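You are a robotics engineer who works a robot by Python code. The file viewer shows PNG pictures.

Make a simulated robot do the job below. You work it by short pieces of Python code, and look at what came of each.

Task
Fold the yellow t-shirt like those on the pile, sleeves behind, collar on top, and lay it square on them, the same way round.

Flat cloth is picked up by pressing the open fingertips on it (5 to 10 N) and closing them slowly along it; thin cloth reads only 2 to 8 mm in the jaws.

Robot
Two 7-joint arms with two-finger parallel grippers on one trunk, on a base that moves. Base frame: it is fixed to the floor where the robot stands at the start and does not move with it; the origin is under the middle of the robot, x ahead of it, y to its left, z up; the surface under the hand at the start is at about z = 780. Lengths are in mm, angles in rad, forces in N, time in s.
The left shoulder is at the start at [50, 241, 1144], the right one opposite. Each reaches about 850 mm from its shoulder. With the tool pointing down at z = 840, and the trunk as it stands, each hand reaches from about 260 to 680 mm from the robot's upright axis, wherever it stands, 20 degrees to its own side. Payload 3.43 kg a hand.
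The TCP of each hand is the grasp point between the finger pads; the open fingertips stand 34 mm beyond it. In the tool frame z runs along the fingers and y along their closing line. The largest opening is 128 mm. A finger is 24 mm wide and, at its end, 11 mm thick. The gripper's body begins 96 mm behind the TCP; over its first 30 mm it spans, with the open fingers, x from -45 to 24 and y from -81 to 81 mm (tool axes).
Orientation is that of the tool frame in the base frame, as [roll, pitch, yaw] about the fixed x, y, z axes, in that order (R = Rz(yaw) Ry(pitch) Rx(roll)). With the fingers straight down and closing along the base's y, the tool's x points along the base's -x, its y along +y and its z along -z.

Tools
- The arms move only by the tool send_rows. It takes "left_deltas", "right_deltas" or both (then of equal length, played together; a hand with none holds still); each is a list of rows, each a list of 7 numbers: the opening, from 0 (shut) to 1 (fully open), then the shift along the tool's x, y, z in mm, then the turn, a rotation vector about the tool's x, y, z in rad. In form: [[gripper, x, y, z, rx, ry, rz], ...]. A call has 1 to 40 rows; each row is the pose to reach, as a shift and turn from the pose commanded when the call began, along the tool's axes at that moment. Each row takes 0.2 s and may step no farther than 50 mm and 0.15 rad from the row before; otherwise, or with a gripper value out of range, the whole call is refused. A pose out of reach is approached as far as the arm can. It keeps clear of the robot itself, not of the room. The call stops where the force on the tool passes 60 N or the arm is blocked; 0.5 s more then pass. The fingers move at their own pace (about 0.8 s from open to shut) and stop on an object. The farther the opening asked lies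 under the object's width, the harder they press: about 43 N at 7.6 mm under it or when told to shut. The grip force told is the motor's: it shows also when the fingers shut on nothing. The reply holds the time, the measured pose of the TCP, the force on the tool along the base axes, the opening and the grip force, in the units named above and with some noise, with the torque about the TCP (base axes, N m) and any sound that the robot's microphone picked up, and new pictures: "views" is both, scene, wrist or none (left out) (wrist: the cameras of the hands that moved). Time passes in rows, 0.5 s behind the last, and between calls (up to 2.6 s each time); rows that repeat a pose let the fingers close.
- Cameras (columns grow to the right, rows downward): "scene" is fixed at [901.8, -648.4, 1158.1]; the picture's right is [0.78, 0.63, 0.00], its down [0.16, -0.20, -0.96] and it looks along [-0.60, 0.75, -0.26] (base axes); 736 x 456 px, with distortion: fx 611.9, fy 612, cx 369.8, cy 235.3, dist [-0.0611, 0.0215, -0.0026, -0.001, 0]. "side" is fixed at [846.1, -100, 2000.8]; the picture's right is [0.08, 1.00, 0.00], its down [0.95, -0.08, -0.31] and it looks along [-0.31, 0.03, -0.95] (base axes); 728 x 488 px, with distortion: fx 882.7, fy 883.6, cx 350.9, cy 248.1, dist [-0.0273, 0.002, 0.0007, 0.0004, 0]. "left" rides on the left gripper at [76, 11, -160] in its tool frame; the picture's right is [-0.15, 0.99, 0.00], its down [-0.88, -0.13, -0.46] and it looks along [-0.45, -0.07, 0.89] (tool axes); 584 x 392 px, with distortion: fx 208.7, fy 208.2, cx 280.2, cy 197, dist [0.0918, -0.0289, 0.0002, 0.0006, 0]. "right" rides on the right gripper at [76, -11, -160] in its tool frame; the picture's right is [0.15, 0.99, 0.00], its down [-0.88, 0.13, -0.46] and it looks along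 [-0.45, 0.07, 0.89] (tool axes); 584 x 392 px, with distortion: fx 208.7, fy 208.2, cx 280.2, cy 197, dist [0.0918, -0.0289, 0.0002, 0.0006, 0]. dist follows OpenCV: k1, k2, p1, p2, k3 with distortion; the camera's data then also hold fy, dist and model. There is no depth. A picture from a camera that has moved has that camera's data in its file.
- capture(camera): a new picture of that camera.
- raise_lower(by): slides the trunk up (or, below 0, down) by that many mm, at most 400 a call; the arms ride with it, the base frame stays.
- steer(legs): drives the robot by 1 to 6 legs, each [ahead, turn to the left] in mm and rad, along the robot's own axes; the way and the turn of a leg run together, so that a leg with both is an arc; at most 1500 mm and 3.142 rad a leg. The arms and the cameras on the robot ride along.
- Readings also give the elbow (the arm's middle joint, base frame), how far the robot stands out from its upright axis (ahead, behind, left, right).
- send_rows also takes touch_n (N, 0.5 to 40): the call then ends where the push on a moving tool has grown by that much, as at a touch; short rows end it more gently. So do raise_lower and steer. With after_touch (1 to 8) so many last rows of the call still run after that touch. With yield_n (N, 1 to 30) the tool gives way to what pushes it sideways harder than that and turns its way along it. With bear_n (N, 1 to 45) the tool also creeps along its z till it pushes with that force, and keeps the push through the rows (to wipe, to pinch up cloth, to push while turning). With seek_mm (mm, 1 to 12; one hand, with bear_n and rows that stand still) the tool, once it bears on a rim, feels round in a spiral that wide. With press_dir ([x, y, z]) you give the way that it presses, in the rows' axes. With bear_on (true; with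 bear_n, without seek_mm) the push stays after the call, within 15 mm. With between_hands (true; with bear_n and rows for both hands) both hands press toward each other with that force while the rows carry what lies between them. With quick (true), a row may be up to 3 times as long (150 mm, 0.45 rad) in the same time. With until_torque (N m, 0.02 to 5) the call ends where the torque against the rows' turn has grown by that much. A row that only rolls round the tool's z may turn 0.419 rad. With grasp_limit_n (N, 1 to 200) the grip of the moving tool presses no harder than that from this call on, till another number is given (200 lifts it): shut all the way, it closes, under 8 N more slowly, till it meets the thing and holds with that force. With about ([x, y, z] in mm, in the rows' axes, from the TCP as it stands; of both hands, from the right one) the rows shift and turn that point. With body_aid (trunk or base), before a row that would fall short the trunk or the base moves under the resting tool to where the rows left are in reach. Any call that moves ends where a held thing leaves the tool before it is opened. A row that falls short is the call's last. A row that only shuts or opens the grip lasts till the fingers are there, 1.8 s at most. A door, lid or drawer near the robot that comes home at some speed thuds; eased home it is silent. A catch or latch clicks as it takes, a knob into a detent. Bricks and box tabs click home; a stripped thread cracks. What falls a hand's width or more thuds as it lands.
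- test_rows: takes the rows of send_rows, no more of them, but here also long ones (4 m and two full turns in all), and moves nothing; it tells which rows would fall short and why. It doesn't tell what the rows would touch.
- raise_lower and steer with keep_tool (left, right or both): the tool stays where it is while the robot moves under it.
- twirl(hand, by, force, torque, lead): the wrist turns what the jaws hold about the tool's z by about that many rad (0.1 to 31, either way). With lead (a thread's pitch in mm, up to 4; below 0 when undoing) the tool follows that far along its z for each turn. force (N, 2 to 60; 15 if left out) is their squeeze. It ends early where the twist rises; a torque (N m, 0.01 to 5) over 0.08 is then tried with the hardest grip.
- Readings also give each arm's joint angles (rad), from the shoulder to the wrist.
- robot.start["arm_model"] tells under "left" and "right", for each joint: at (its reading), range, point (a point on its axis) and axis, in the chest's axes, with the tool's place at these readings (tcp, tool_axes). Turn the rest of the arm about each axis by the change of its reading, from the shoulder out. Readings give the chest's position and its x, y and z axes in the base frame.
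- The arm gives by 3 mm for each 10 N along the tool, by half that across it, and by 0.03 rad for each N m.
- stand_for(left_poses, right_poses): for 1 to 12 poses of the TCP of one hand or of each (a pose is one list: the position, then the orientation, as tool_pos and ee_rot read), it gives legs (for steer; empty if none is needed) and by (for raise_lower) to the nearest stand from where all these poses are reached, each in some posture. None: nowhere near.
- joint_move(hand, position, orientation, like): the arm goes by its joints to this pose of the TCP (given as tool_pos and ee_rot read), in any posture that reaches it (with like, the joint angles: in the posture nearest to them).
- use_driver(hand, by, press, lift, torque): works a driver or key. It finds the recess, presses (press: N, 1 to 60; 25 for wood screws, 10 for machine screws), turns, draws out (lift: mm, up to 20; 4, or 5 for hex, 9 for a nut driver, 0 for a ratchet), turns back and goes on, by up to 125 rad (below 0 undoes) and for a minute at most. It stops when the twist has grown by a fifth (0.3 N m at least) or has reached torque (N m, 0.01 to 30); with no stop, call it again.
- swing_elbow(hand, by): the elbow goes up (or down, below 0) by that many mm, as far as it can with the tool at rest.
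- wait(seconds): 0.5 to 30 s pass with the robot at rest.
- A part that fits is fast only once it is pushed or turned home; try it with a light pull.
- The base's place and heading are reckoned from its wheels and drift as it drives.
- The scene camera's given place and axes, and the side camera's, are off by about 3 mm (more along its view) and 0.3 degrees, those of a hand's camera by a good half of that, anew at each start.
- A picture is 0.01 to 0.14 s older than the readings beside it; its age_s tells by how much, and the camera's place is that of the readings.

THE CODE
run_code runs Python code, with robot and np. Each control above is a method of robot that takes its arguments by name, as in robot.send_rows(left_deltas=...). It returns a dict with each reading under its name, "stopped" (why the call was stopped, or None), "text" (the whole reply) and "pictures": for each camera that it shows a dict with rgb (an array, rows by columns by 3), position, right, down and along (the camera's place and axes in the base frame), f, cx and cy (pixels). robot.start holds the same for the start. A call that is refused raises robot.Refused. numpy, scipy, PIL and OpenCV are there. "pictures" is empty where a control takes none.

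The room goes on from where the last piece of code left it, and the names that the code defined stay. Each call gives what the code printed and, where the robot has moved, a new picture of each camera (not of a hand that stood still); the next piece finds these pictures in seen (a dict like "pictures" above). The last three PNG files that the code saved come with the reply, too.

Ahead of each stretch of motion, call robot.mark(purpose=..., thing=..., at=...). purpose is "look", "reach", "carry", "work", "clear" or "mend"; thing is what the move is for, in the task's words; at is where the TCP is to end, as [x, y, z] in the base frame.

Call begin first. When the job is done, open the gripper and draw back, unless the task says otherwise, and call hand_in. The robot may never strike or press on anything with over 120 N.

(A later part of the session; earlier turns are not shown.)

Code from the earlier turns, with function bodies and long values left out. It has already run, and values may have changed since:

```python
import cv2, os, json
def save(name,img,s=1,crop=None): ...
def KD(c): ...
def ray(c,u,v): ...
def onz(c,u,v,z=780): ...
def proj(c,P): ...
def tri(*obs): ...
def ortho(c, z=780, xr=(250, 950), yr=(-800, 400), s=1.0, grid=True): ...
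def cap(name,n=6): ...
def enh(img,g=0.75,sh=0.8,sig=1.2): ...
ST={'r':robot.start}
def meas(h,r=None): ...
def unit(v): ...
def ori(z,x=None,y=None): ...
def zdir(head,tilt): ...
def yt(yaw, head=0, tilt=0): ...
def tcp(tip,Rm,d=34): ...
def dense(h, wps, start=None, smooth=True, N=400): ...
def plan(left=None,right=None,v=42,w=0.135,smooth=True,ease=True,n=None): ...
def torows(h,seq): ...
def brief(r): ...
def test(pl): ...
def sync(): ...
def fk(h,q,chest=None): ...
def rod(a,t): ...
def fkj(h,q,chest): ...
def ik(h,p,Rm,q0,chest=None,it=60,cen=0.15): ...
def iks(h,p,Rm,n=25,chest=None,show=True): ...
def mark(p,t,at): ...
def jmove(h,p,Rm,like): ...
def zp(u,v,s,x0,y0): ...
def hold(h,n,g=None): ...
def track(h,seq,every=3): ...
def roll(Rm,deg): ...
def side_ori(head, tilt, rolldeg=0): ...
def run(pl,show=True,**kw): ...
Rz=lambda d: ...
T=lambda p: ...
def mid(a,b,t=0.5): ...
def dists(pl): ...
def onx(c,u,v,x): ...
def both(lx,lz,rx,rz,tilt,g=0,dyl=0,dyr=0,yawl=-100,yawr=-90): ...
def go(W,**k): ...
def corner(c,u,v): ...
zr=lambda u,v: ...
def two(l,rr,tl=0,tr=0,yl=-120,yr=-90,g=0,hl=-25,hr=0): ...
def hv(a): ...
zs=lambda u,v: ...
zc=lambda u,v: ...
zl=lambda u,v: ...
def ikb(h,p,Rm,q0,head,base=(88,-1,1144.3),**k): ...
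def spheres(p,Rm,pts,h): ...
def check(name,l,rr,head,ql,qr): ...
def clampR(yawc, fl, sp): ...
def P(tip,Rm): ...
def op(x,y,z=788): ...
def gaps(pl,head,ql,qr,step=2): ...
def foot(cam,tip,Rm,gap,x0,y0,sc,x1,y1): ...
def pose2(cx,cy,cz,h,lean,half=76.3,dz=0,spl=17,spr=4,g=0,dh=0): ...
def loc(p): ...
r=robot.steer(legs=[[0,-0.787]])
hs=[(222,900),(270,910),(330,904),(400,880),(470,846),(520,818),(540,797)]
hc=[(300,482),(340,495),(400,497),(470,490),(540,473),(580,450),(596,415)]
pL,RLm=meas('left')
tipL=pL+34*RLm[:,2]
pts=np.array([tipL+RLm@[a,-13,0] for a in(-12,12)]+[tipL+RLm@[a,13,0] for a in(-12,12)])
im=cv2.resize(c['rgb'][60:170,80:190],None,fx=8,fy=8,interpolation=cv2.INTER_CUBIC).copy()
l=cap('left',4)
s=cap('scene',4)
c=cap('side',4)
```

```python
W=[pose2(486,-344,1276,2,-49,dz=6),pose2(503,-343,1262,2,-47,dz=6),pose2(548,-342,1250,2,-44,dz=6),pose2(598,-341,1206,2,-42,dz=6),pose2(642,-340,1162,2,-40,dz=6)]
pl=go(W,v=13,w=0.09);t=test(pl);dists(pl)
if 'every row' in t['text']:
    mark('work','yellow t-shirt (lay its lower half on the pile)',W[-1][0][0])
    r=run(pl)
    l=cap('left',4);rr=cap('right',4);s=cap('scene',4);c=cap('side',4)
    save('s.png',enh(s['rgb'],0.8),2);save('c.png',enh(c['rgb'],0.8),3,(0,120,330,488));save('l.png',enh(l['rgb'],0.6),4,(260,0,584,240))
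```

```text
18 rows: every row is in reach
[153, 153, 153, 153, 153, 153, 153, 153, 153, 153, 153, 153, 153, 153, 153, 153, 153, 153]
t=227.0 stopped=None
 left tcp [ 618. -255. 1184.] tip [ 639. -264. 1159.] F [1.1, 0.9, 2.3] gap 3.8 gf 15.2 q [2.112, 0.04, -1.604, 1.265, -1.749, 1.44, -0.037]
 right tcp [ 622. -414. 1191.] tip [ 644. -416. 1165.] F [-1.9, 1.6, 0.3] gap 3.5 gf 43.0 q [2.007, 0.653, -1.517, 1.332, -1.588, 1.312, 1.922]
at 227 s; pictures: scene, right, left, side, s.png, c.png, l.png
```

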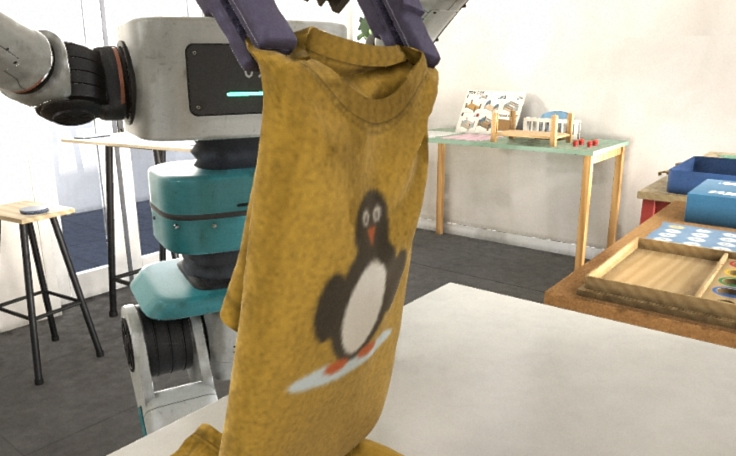

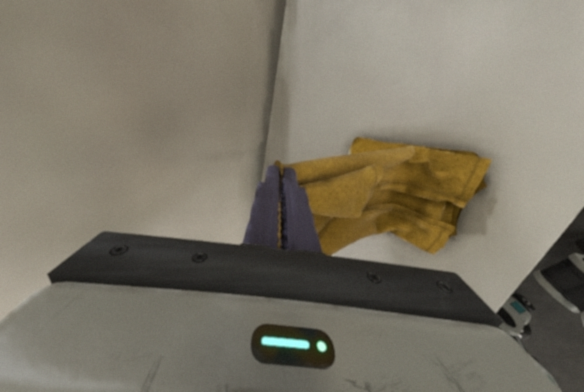

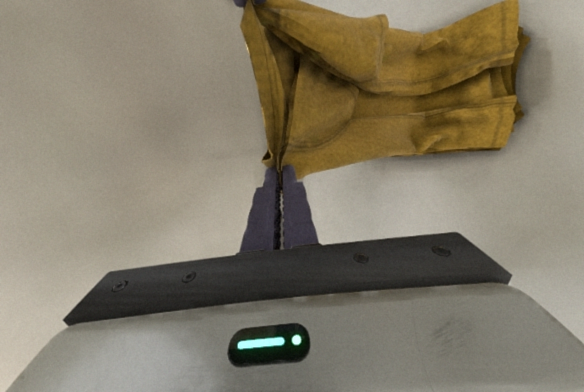

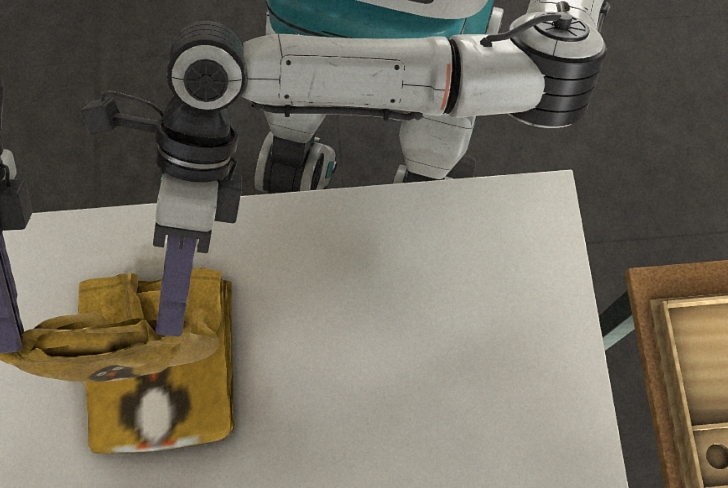

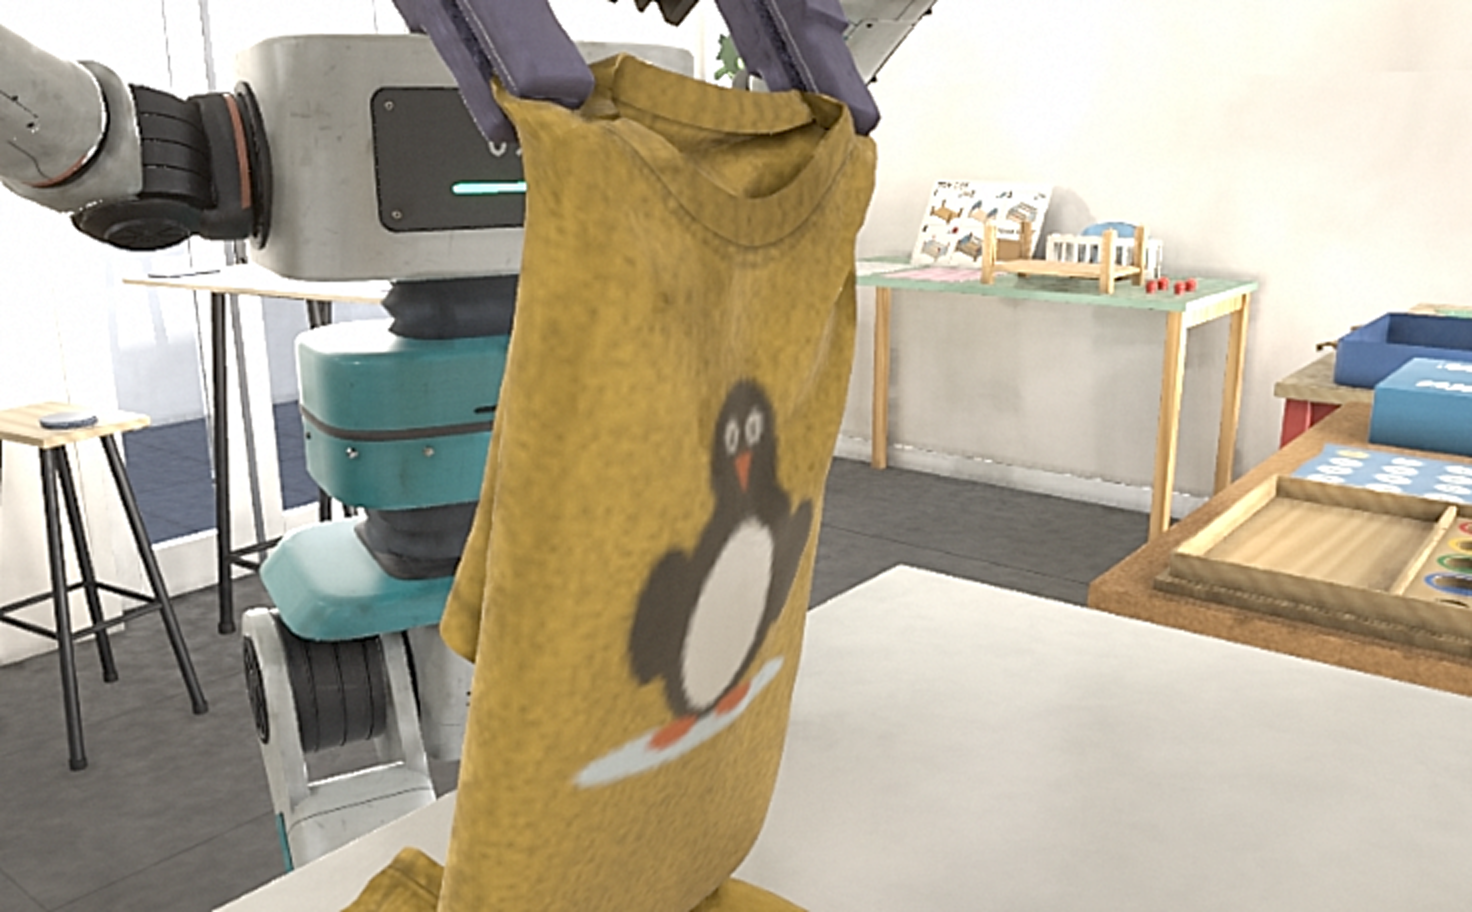

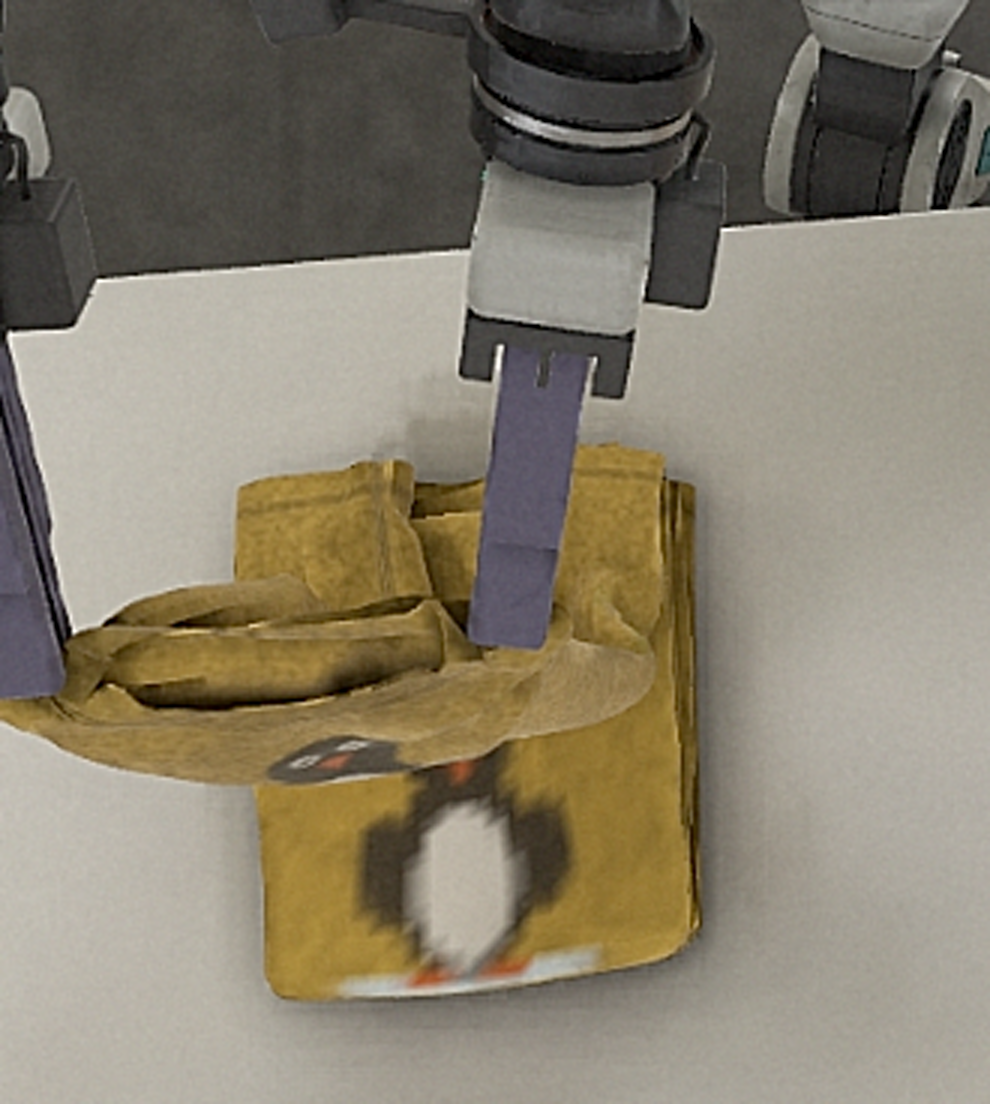

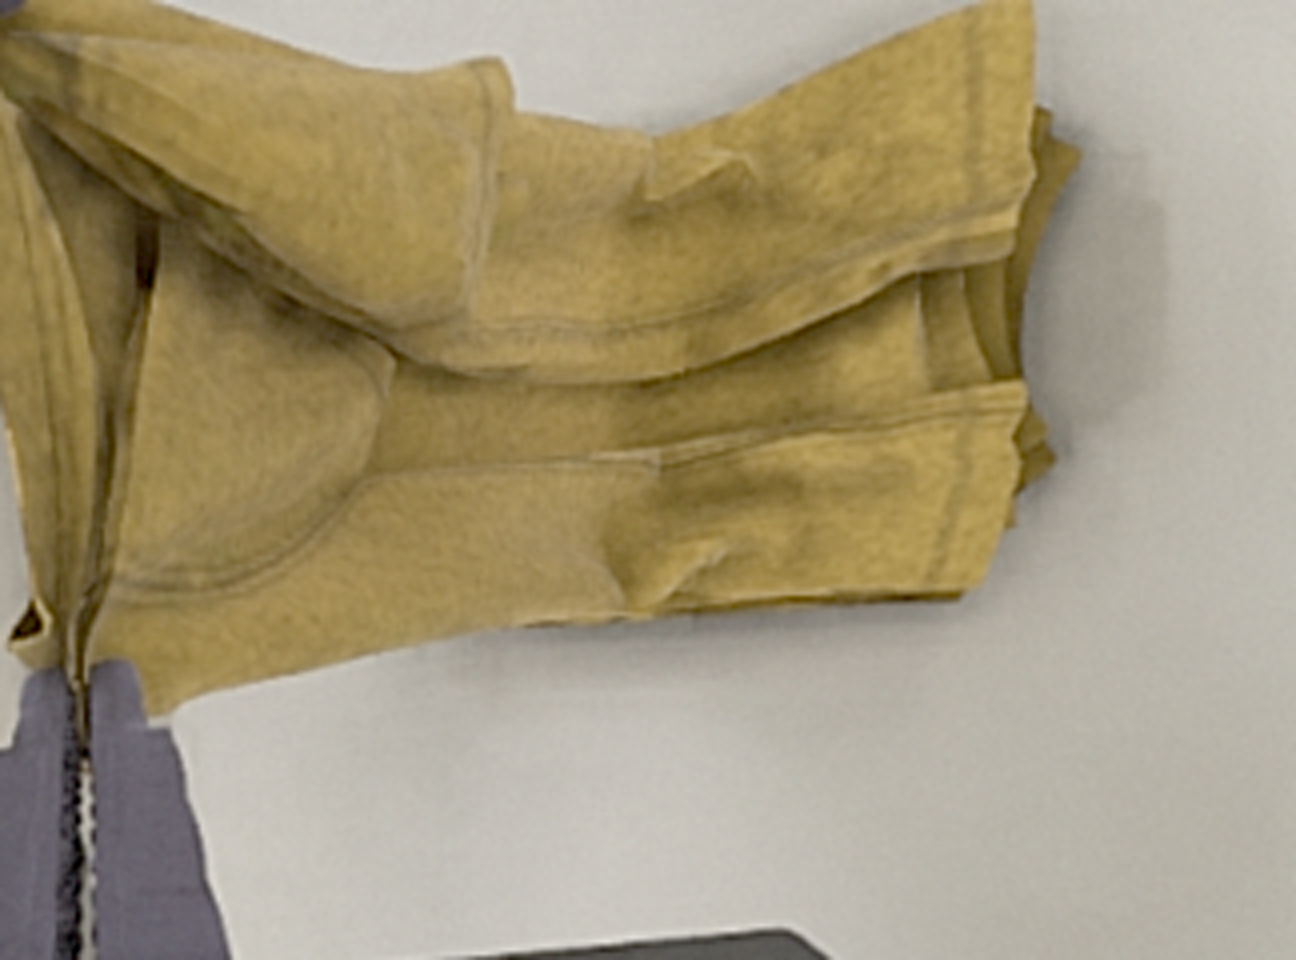

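```python
print('hem R',tri((c,*zp(237,488,3,0,120)),(l,*zp(1033,0,4,260,0))))
print('hem L',tri((c,*zp(663,452,3,0,120)),(l,*zp(980,590,4,260,0)),(s,*zp(410,848,2,0,0))))
print('flap R edge',tri((c,*zp(412,463,3,0,120)),(l,*zp(1010,260,4,260,0))))
print('body hem',onz(c,*zp(450,514,3,0,120),820),onz(l,*zp(920,330,4,260,0),820),onz(l,*zp(972,330,4,260,0),816),onz(l,*zp(1005,330,4,260,0),812))
save('o.png',enh(np.hstack([ortho(k,825,(430,760),(-490,-210),2.5) for k in(c,l)]),0.7))
save('r.png',enh(rr['rgb'],0.6),6,(330,110,520,270))
```

```text
hem R (array([ 480.1, -449.5,  822.7]), [0.9, 0.9])
hem L (array([ 456.8, -277.1,  799. ]), [24.8, 34.9, 58.8])
flap R edge (array([ 482.2, -363.4,  847.7]), [0.0, 0.0])
body hem [ 499.54996381 -352.30341831  820.        ] [ 502.92876956 -351.63843601  820.        ] [ 489.20615521 -347.93558152  816.        ] [ 480.65414604 -345.87439848  812.        ]
at 227 s; pictures: o.png, r.png
```

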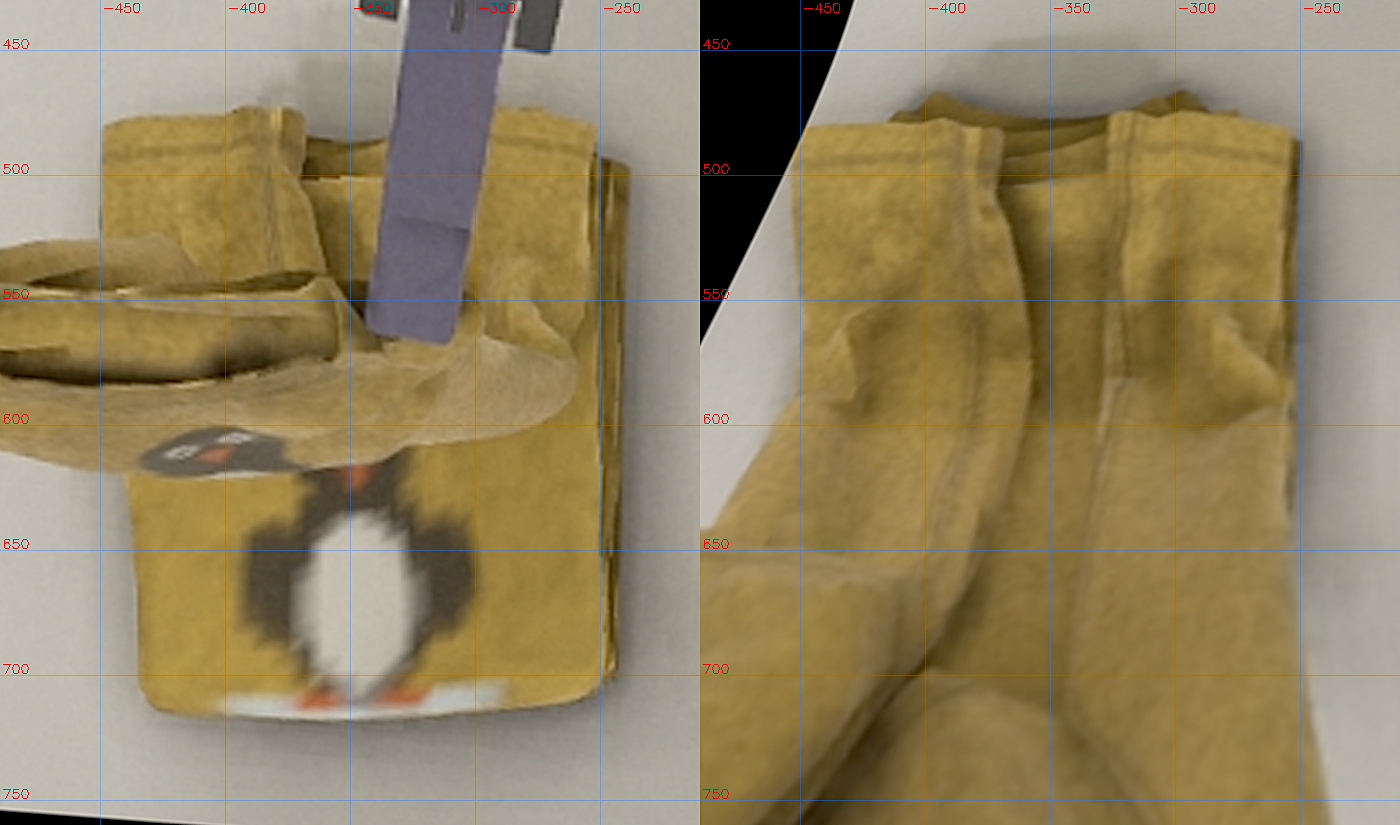

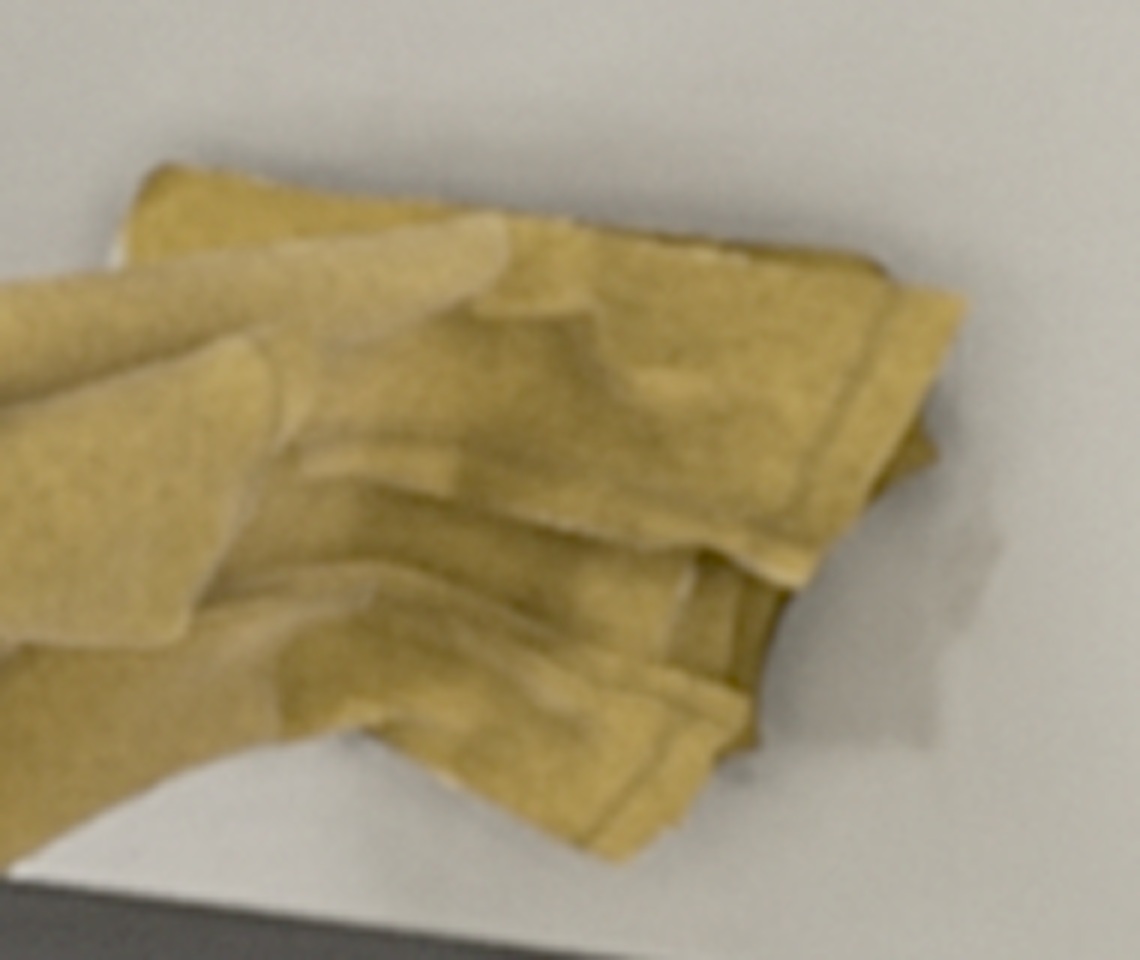

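```python
l=cap('left',16);rr=cap('right',12);c=cap('side',12)
def zoomf(cam,crop,sc,lo=1,hi=99):
    x0,y0,x1,y1=crop;g=cam['f32'][y0:y1,x0:x1,:2].mean(2)
    g=cv2.resize(g,None,fx=sc,fy=sc,interpolation=cv2.INTER_CUBIC);a,b=np.percentile(g,[lo,hi])
    return np.clip((g-a)/(b-a)*255,0,255).astype(np.uint8)
save('l.png',zoomf(l,(420,40,530,130),11,1,85));save('r.png',zoomf(rr,(400,175,480,245),12,1,80));save('c.png',zoomf(c,(100,265,180,325),13,1,85))
```

```text
at 227 s; pictures: l.png, r.png, c.png
```

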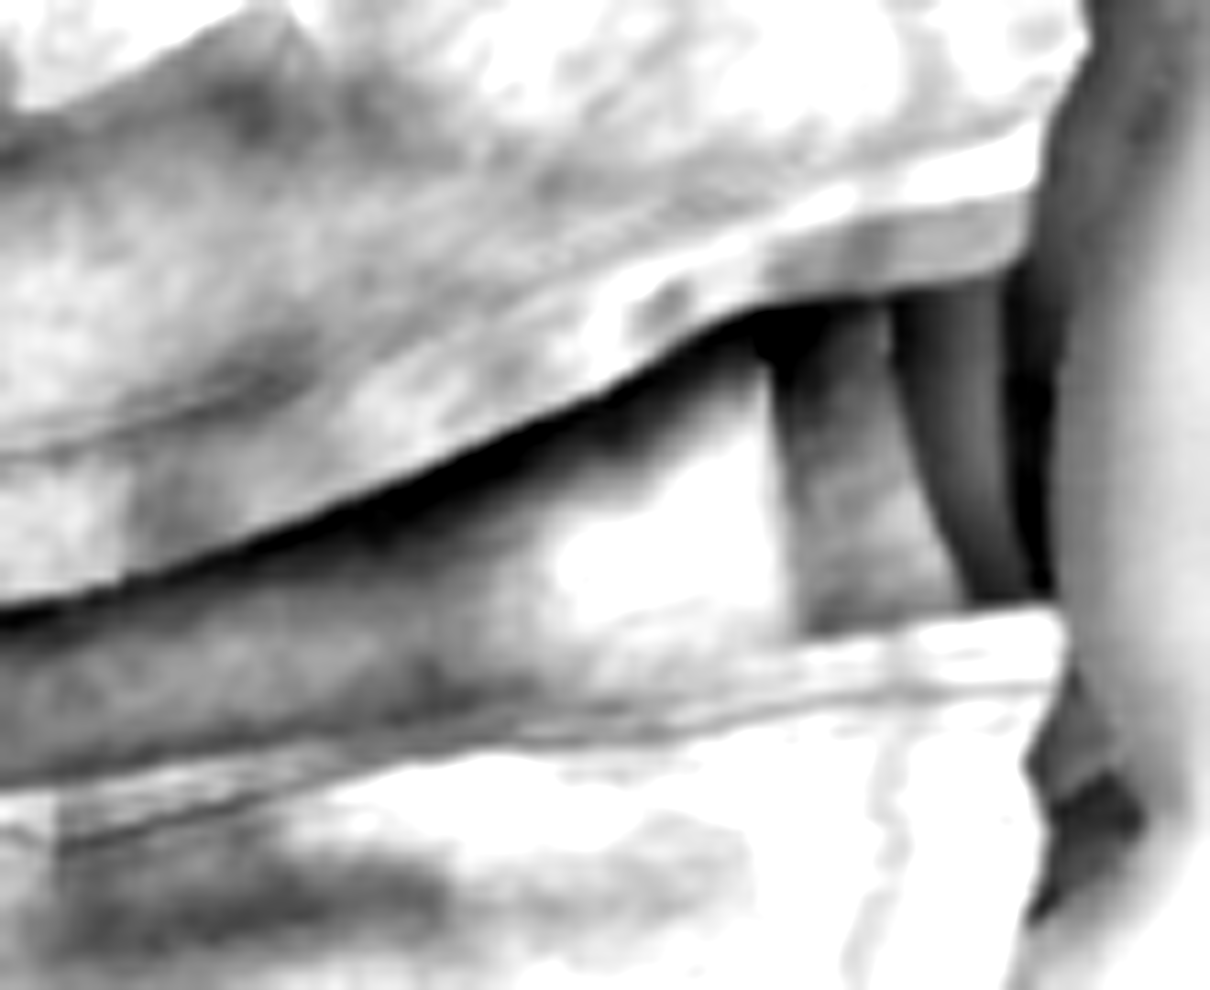

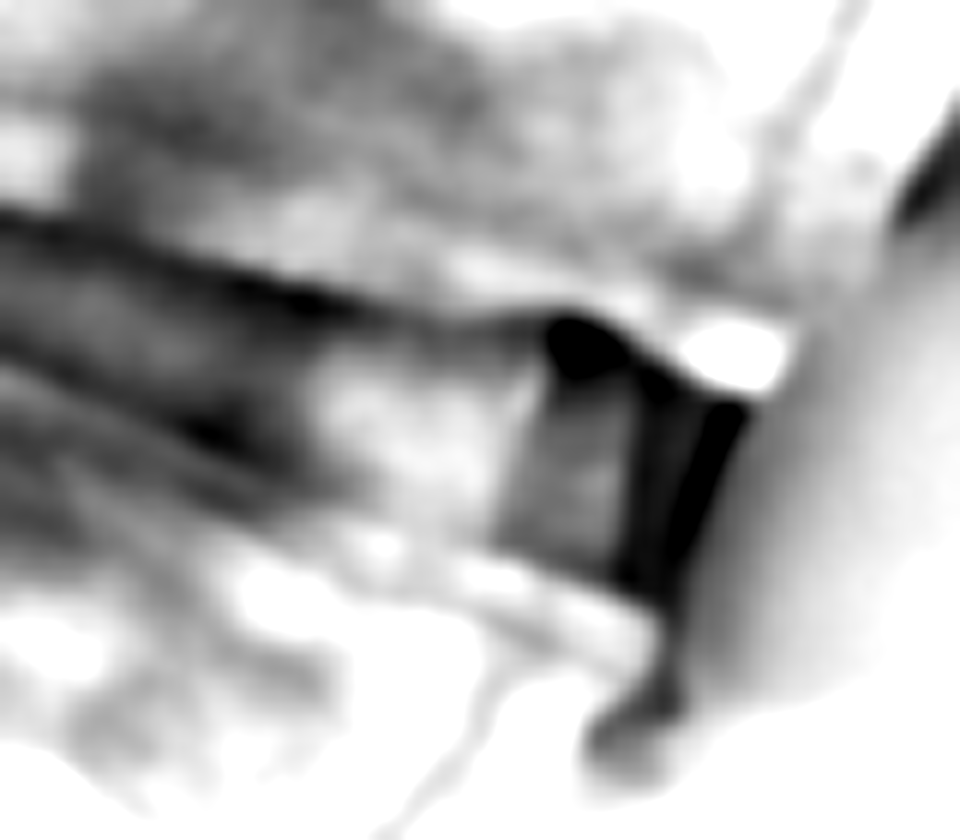

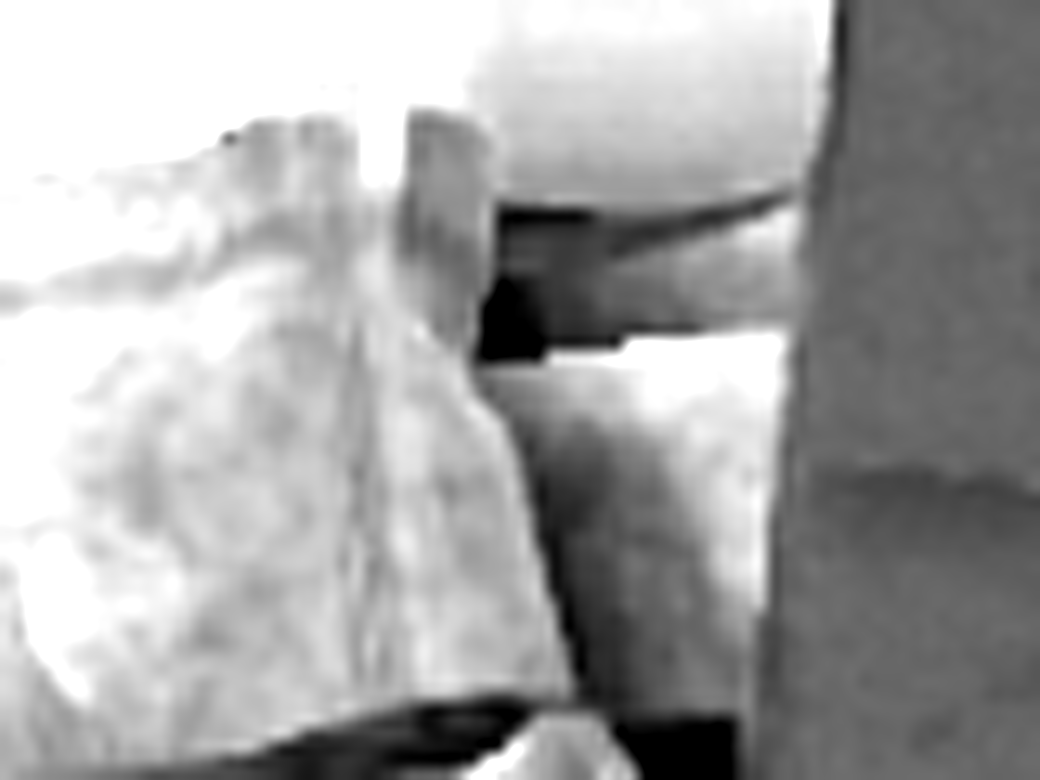

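```python
W=[pose2(692,-338,1162,2,-40,dz=6)]
pl=go(W,v=10,w=0.09);t=test(pl)
if 'every row' in t['text']:
    mark('work','yellow t-shirt (lay its lower half on the pile)',W[-1][0][0])
    r=run(pl)
    l=cap('left',8);rr=cap('right',8);s=cap('scene',4);c=cap('side',8)
    save('o.png',enh(np.hstack([ortho(k,825,(430,760),(-490,-210),2.5) for k in(c,l)]),0.7))
    save('r.png',enh(rr['rgb'],0.6),6,(340,110,540,270));save('l.png',enh(l['rgb'],0.6),5,(330,0,584,200))
```

```text
7 rows: every row is in reach
t=229.3 stopped=None
 left tcp [ 668. -253. 1184.] tip [ 689. -263. 1159.] F [-0.5, 1.5, 1.5] gap 3.8 gf 15.3 q [2.068, 0.031, -1.618, 1.101, -1.758, 1.382, -0.183]
 right tcp [ 672. -413. 1191.] tip [ 694. -414. 1165.] F [-1.4, 1.2, -0.5] gap 3.5 gf 42.4 q [1.974, 0.485, -1.515, 1.061, -1.588, 1.283, 1.813]
at 230 s; pictures: scene, right, left, side, o.png, r.png, l.png
```

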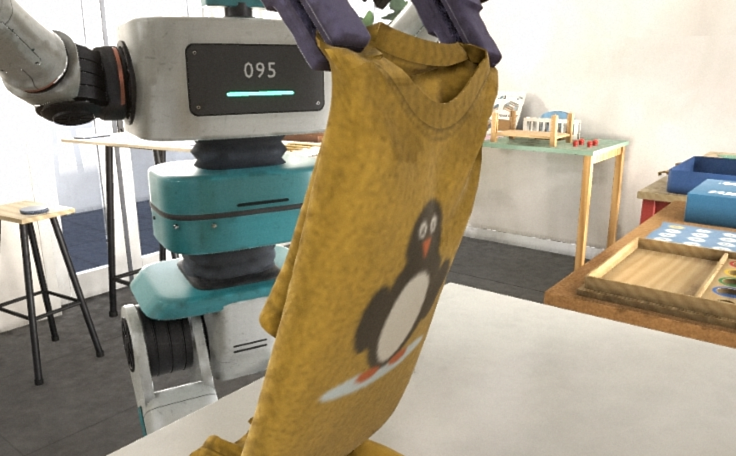

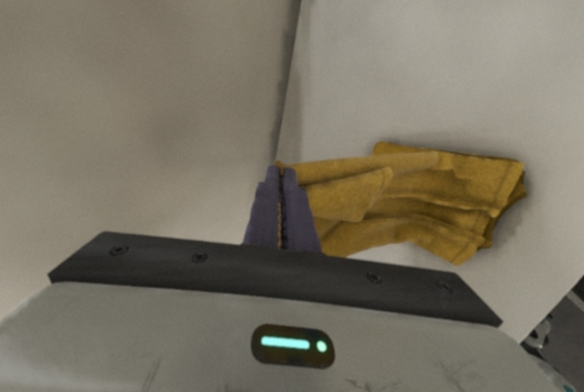

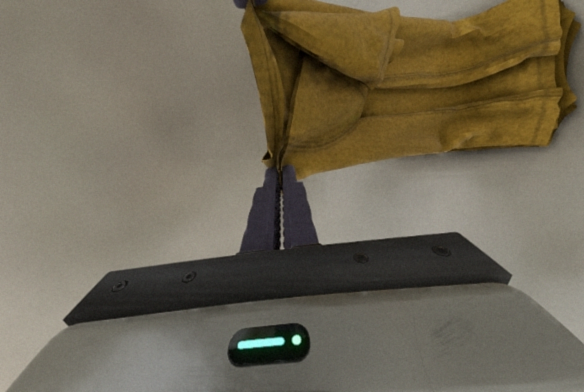

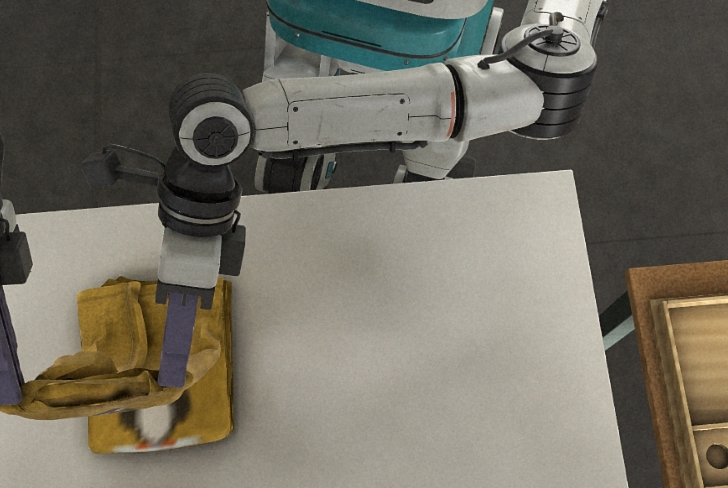

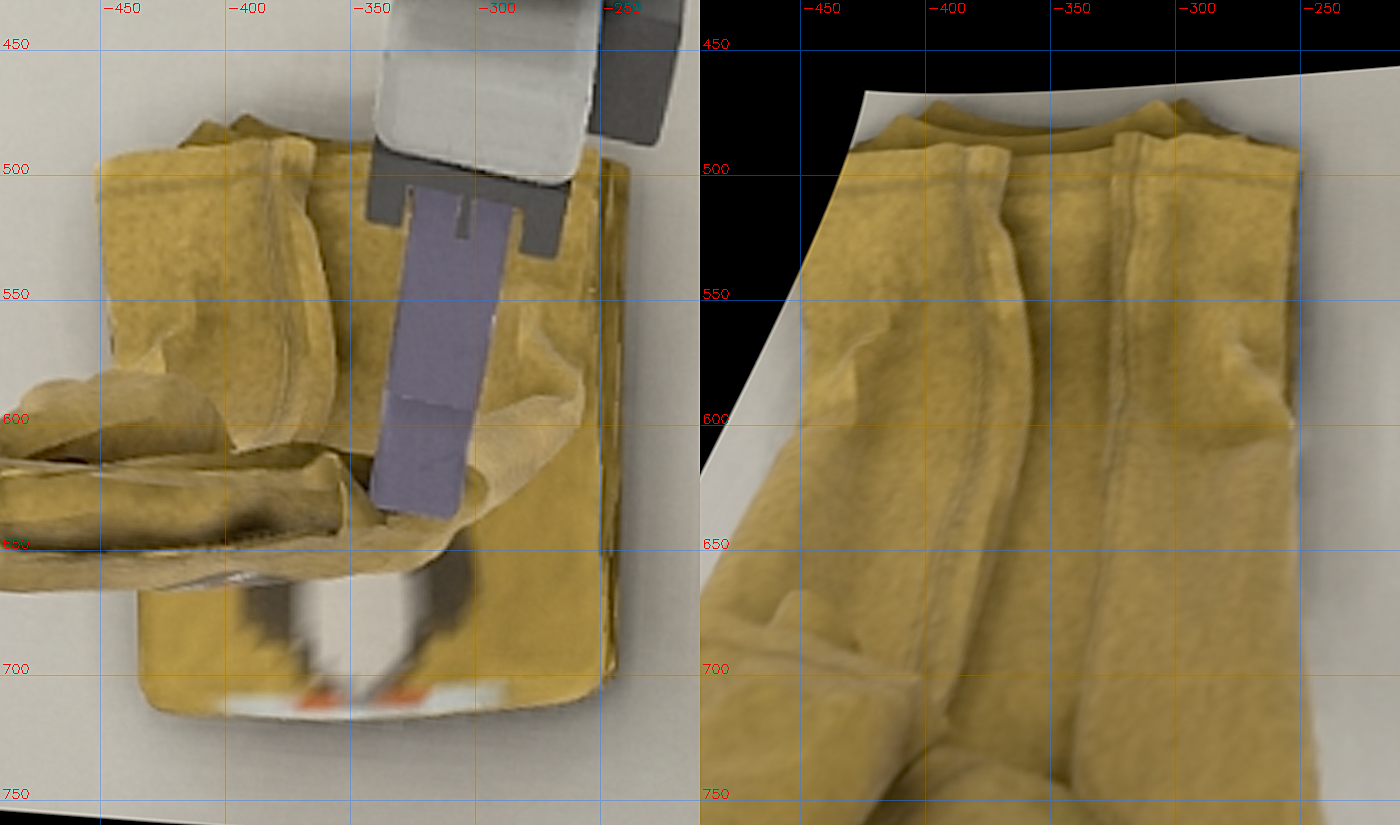

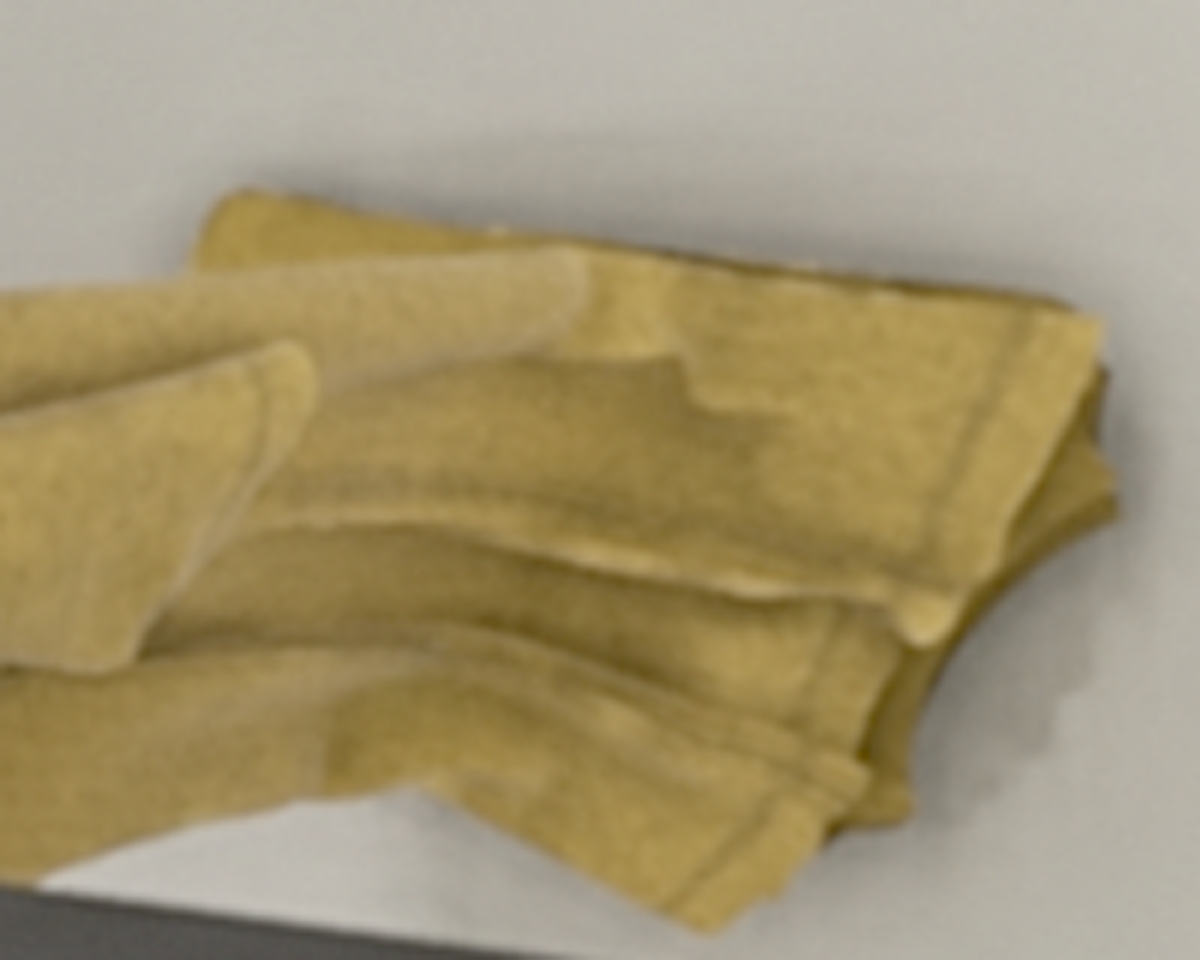

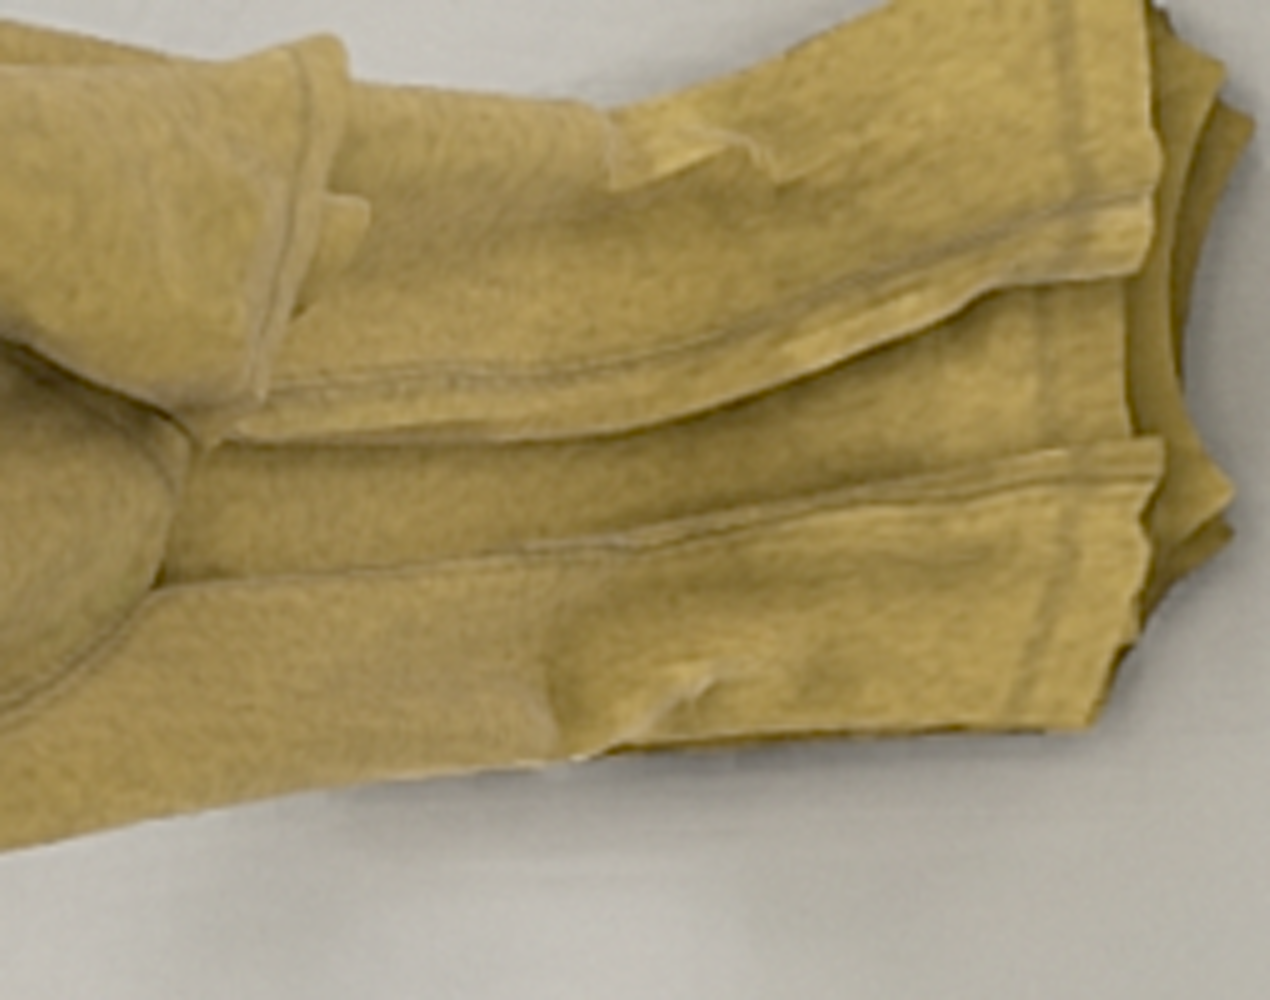

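```python
W=[pose2(735,-337,1105,2,-43,dz=6),pose2(762,-336,1060,2,-45,dz=6),pose2(745,-337,1048,2,-45,dz=6),pose2(700,-339,1046,2,-45,dz=6),pose2(650,-342,1032,2,-45,dz=5.5,dh=-0.6),pose2(603,-346,1005,2,-45,dz=5,dh=-1.1)]
pl=go(W,v=15,w=0.09);t=test(pl)
if 'every row' in t['text']:
    mark('work','yellow t-shirt (fold it in half on the pile)',W[-1][0][0])
    r=run(pl)
    l=cap('left',6);rr=cap('right',6);s=cap('scene',4);c=cap('side',6)
    save('o.png',enh(ortho(c,840,(430,760),(-490,-210),3),0.7))
    save('r.png',enh(rr['rgb'],0.6),4,(260,60,584,280));save('l.png',enh(l['rgb'],0.6),4,(230,0,584,240))
```

```text
21 rows: every row is in reach
t=234.6 stopped=None
 left tcp [ 578. -261. 1025.] tip [ 602. -270. 1002.] F [0.8, 1.4, 2.4] gap 3.8 gf 14.3 q [1.918, 0.01, -1.798, 1.607, -2.068, 1.377, 0.41]
 right tcp [ 580. -421. 1031.] tip [ 604. -422. 1007.] F [0.0, 2.3, 1.2] gap 3.5 gf 42.5 q [1.751, 0.96, -1.628, 1.831, -1.923, 0.984, 2.206]
at 236 s; pictures: scene, right, left, side, o.png, r.png, l.png
```

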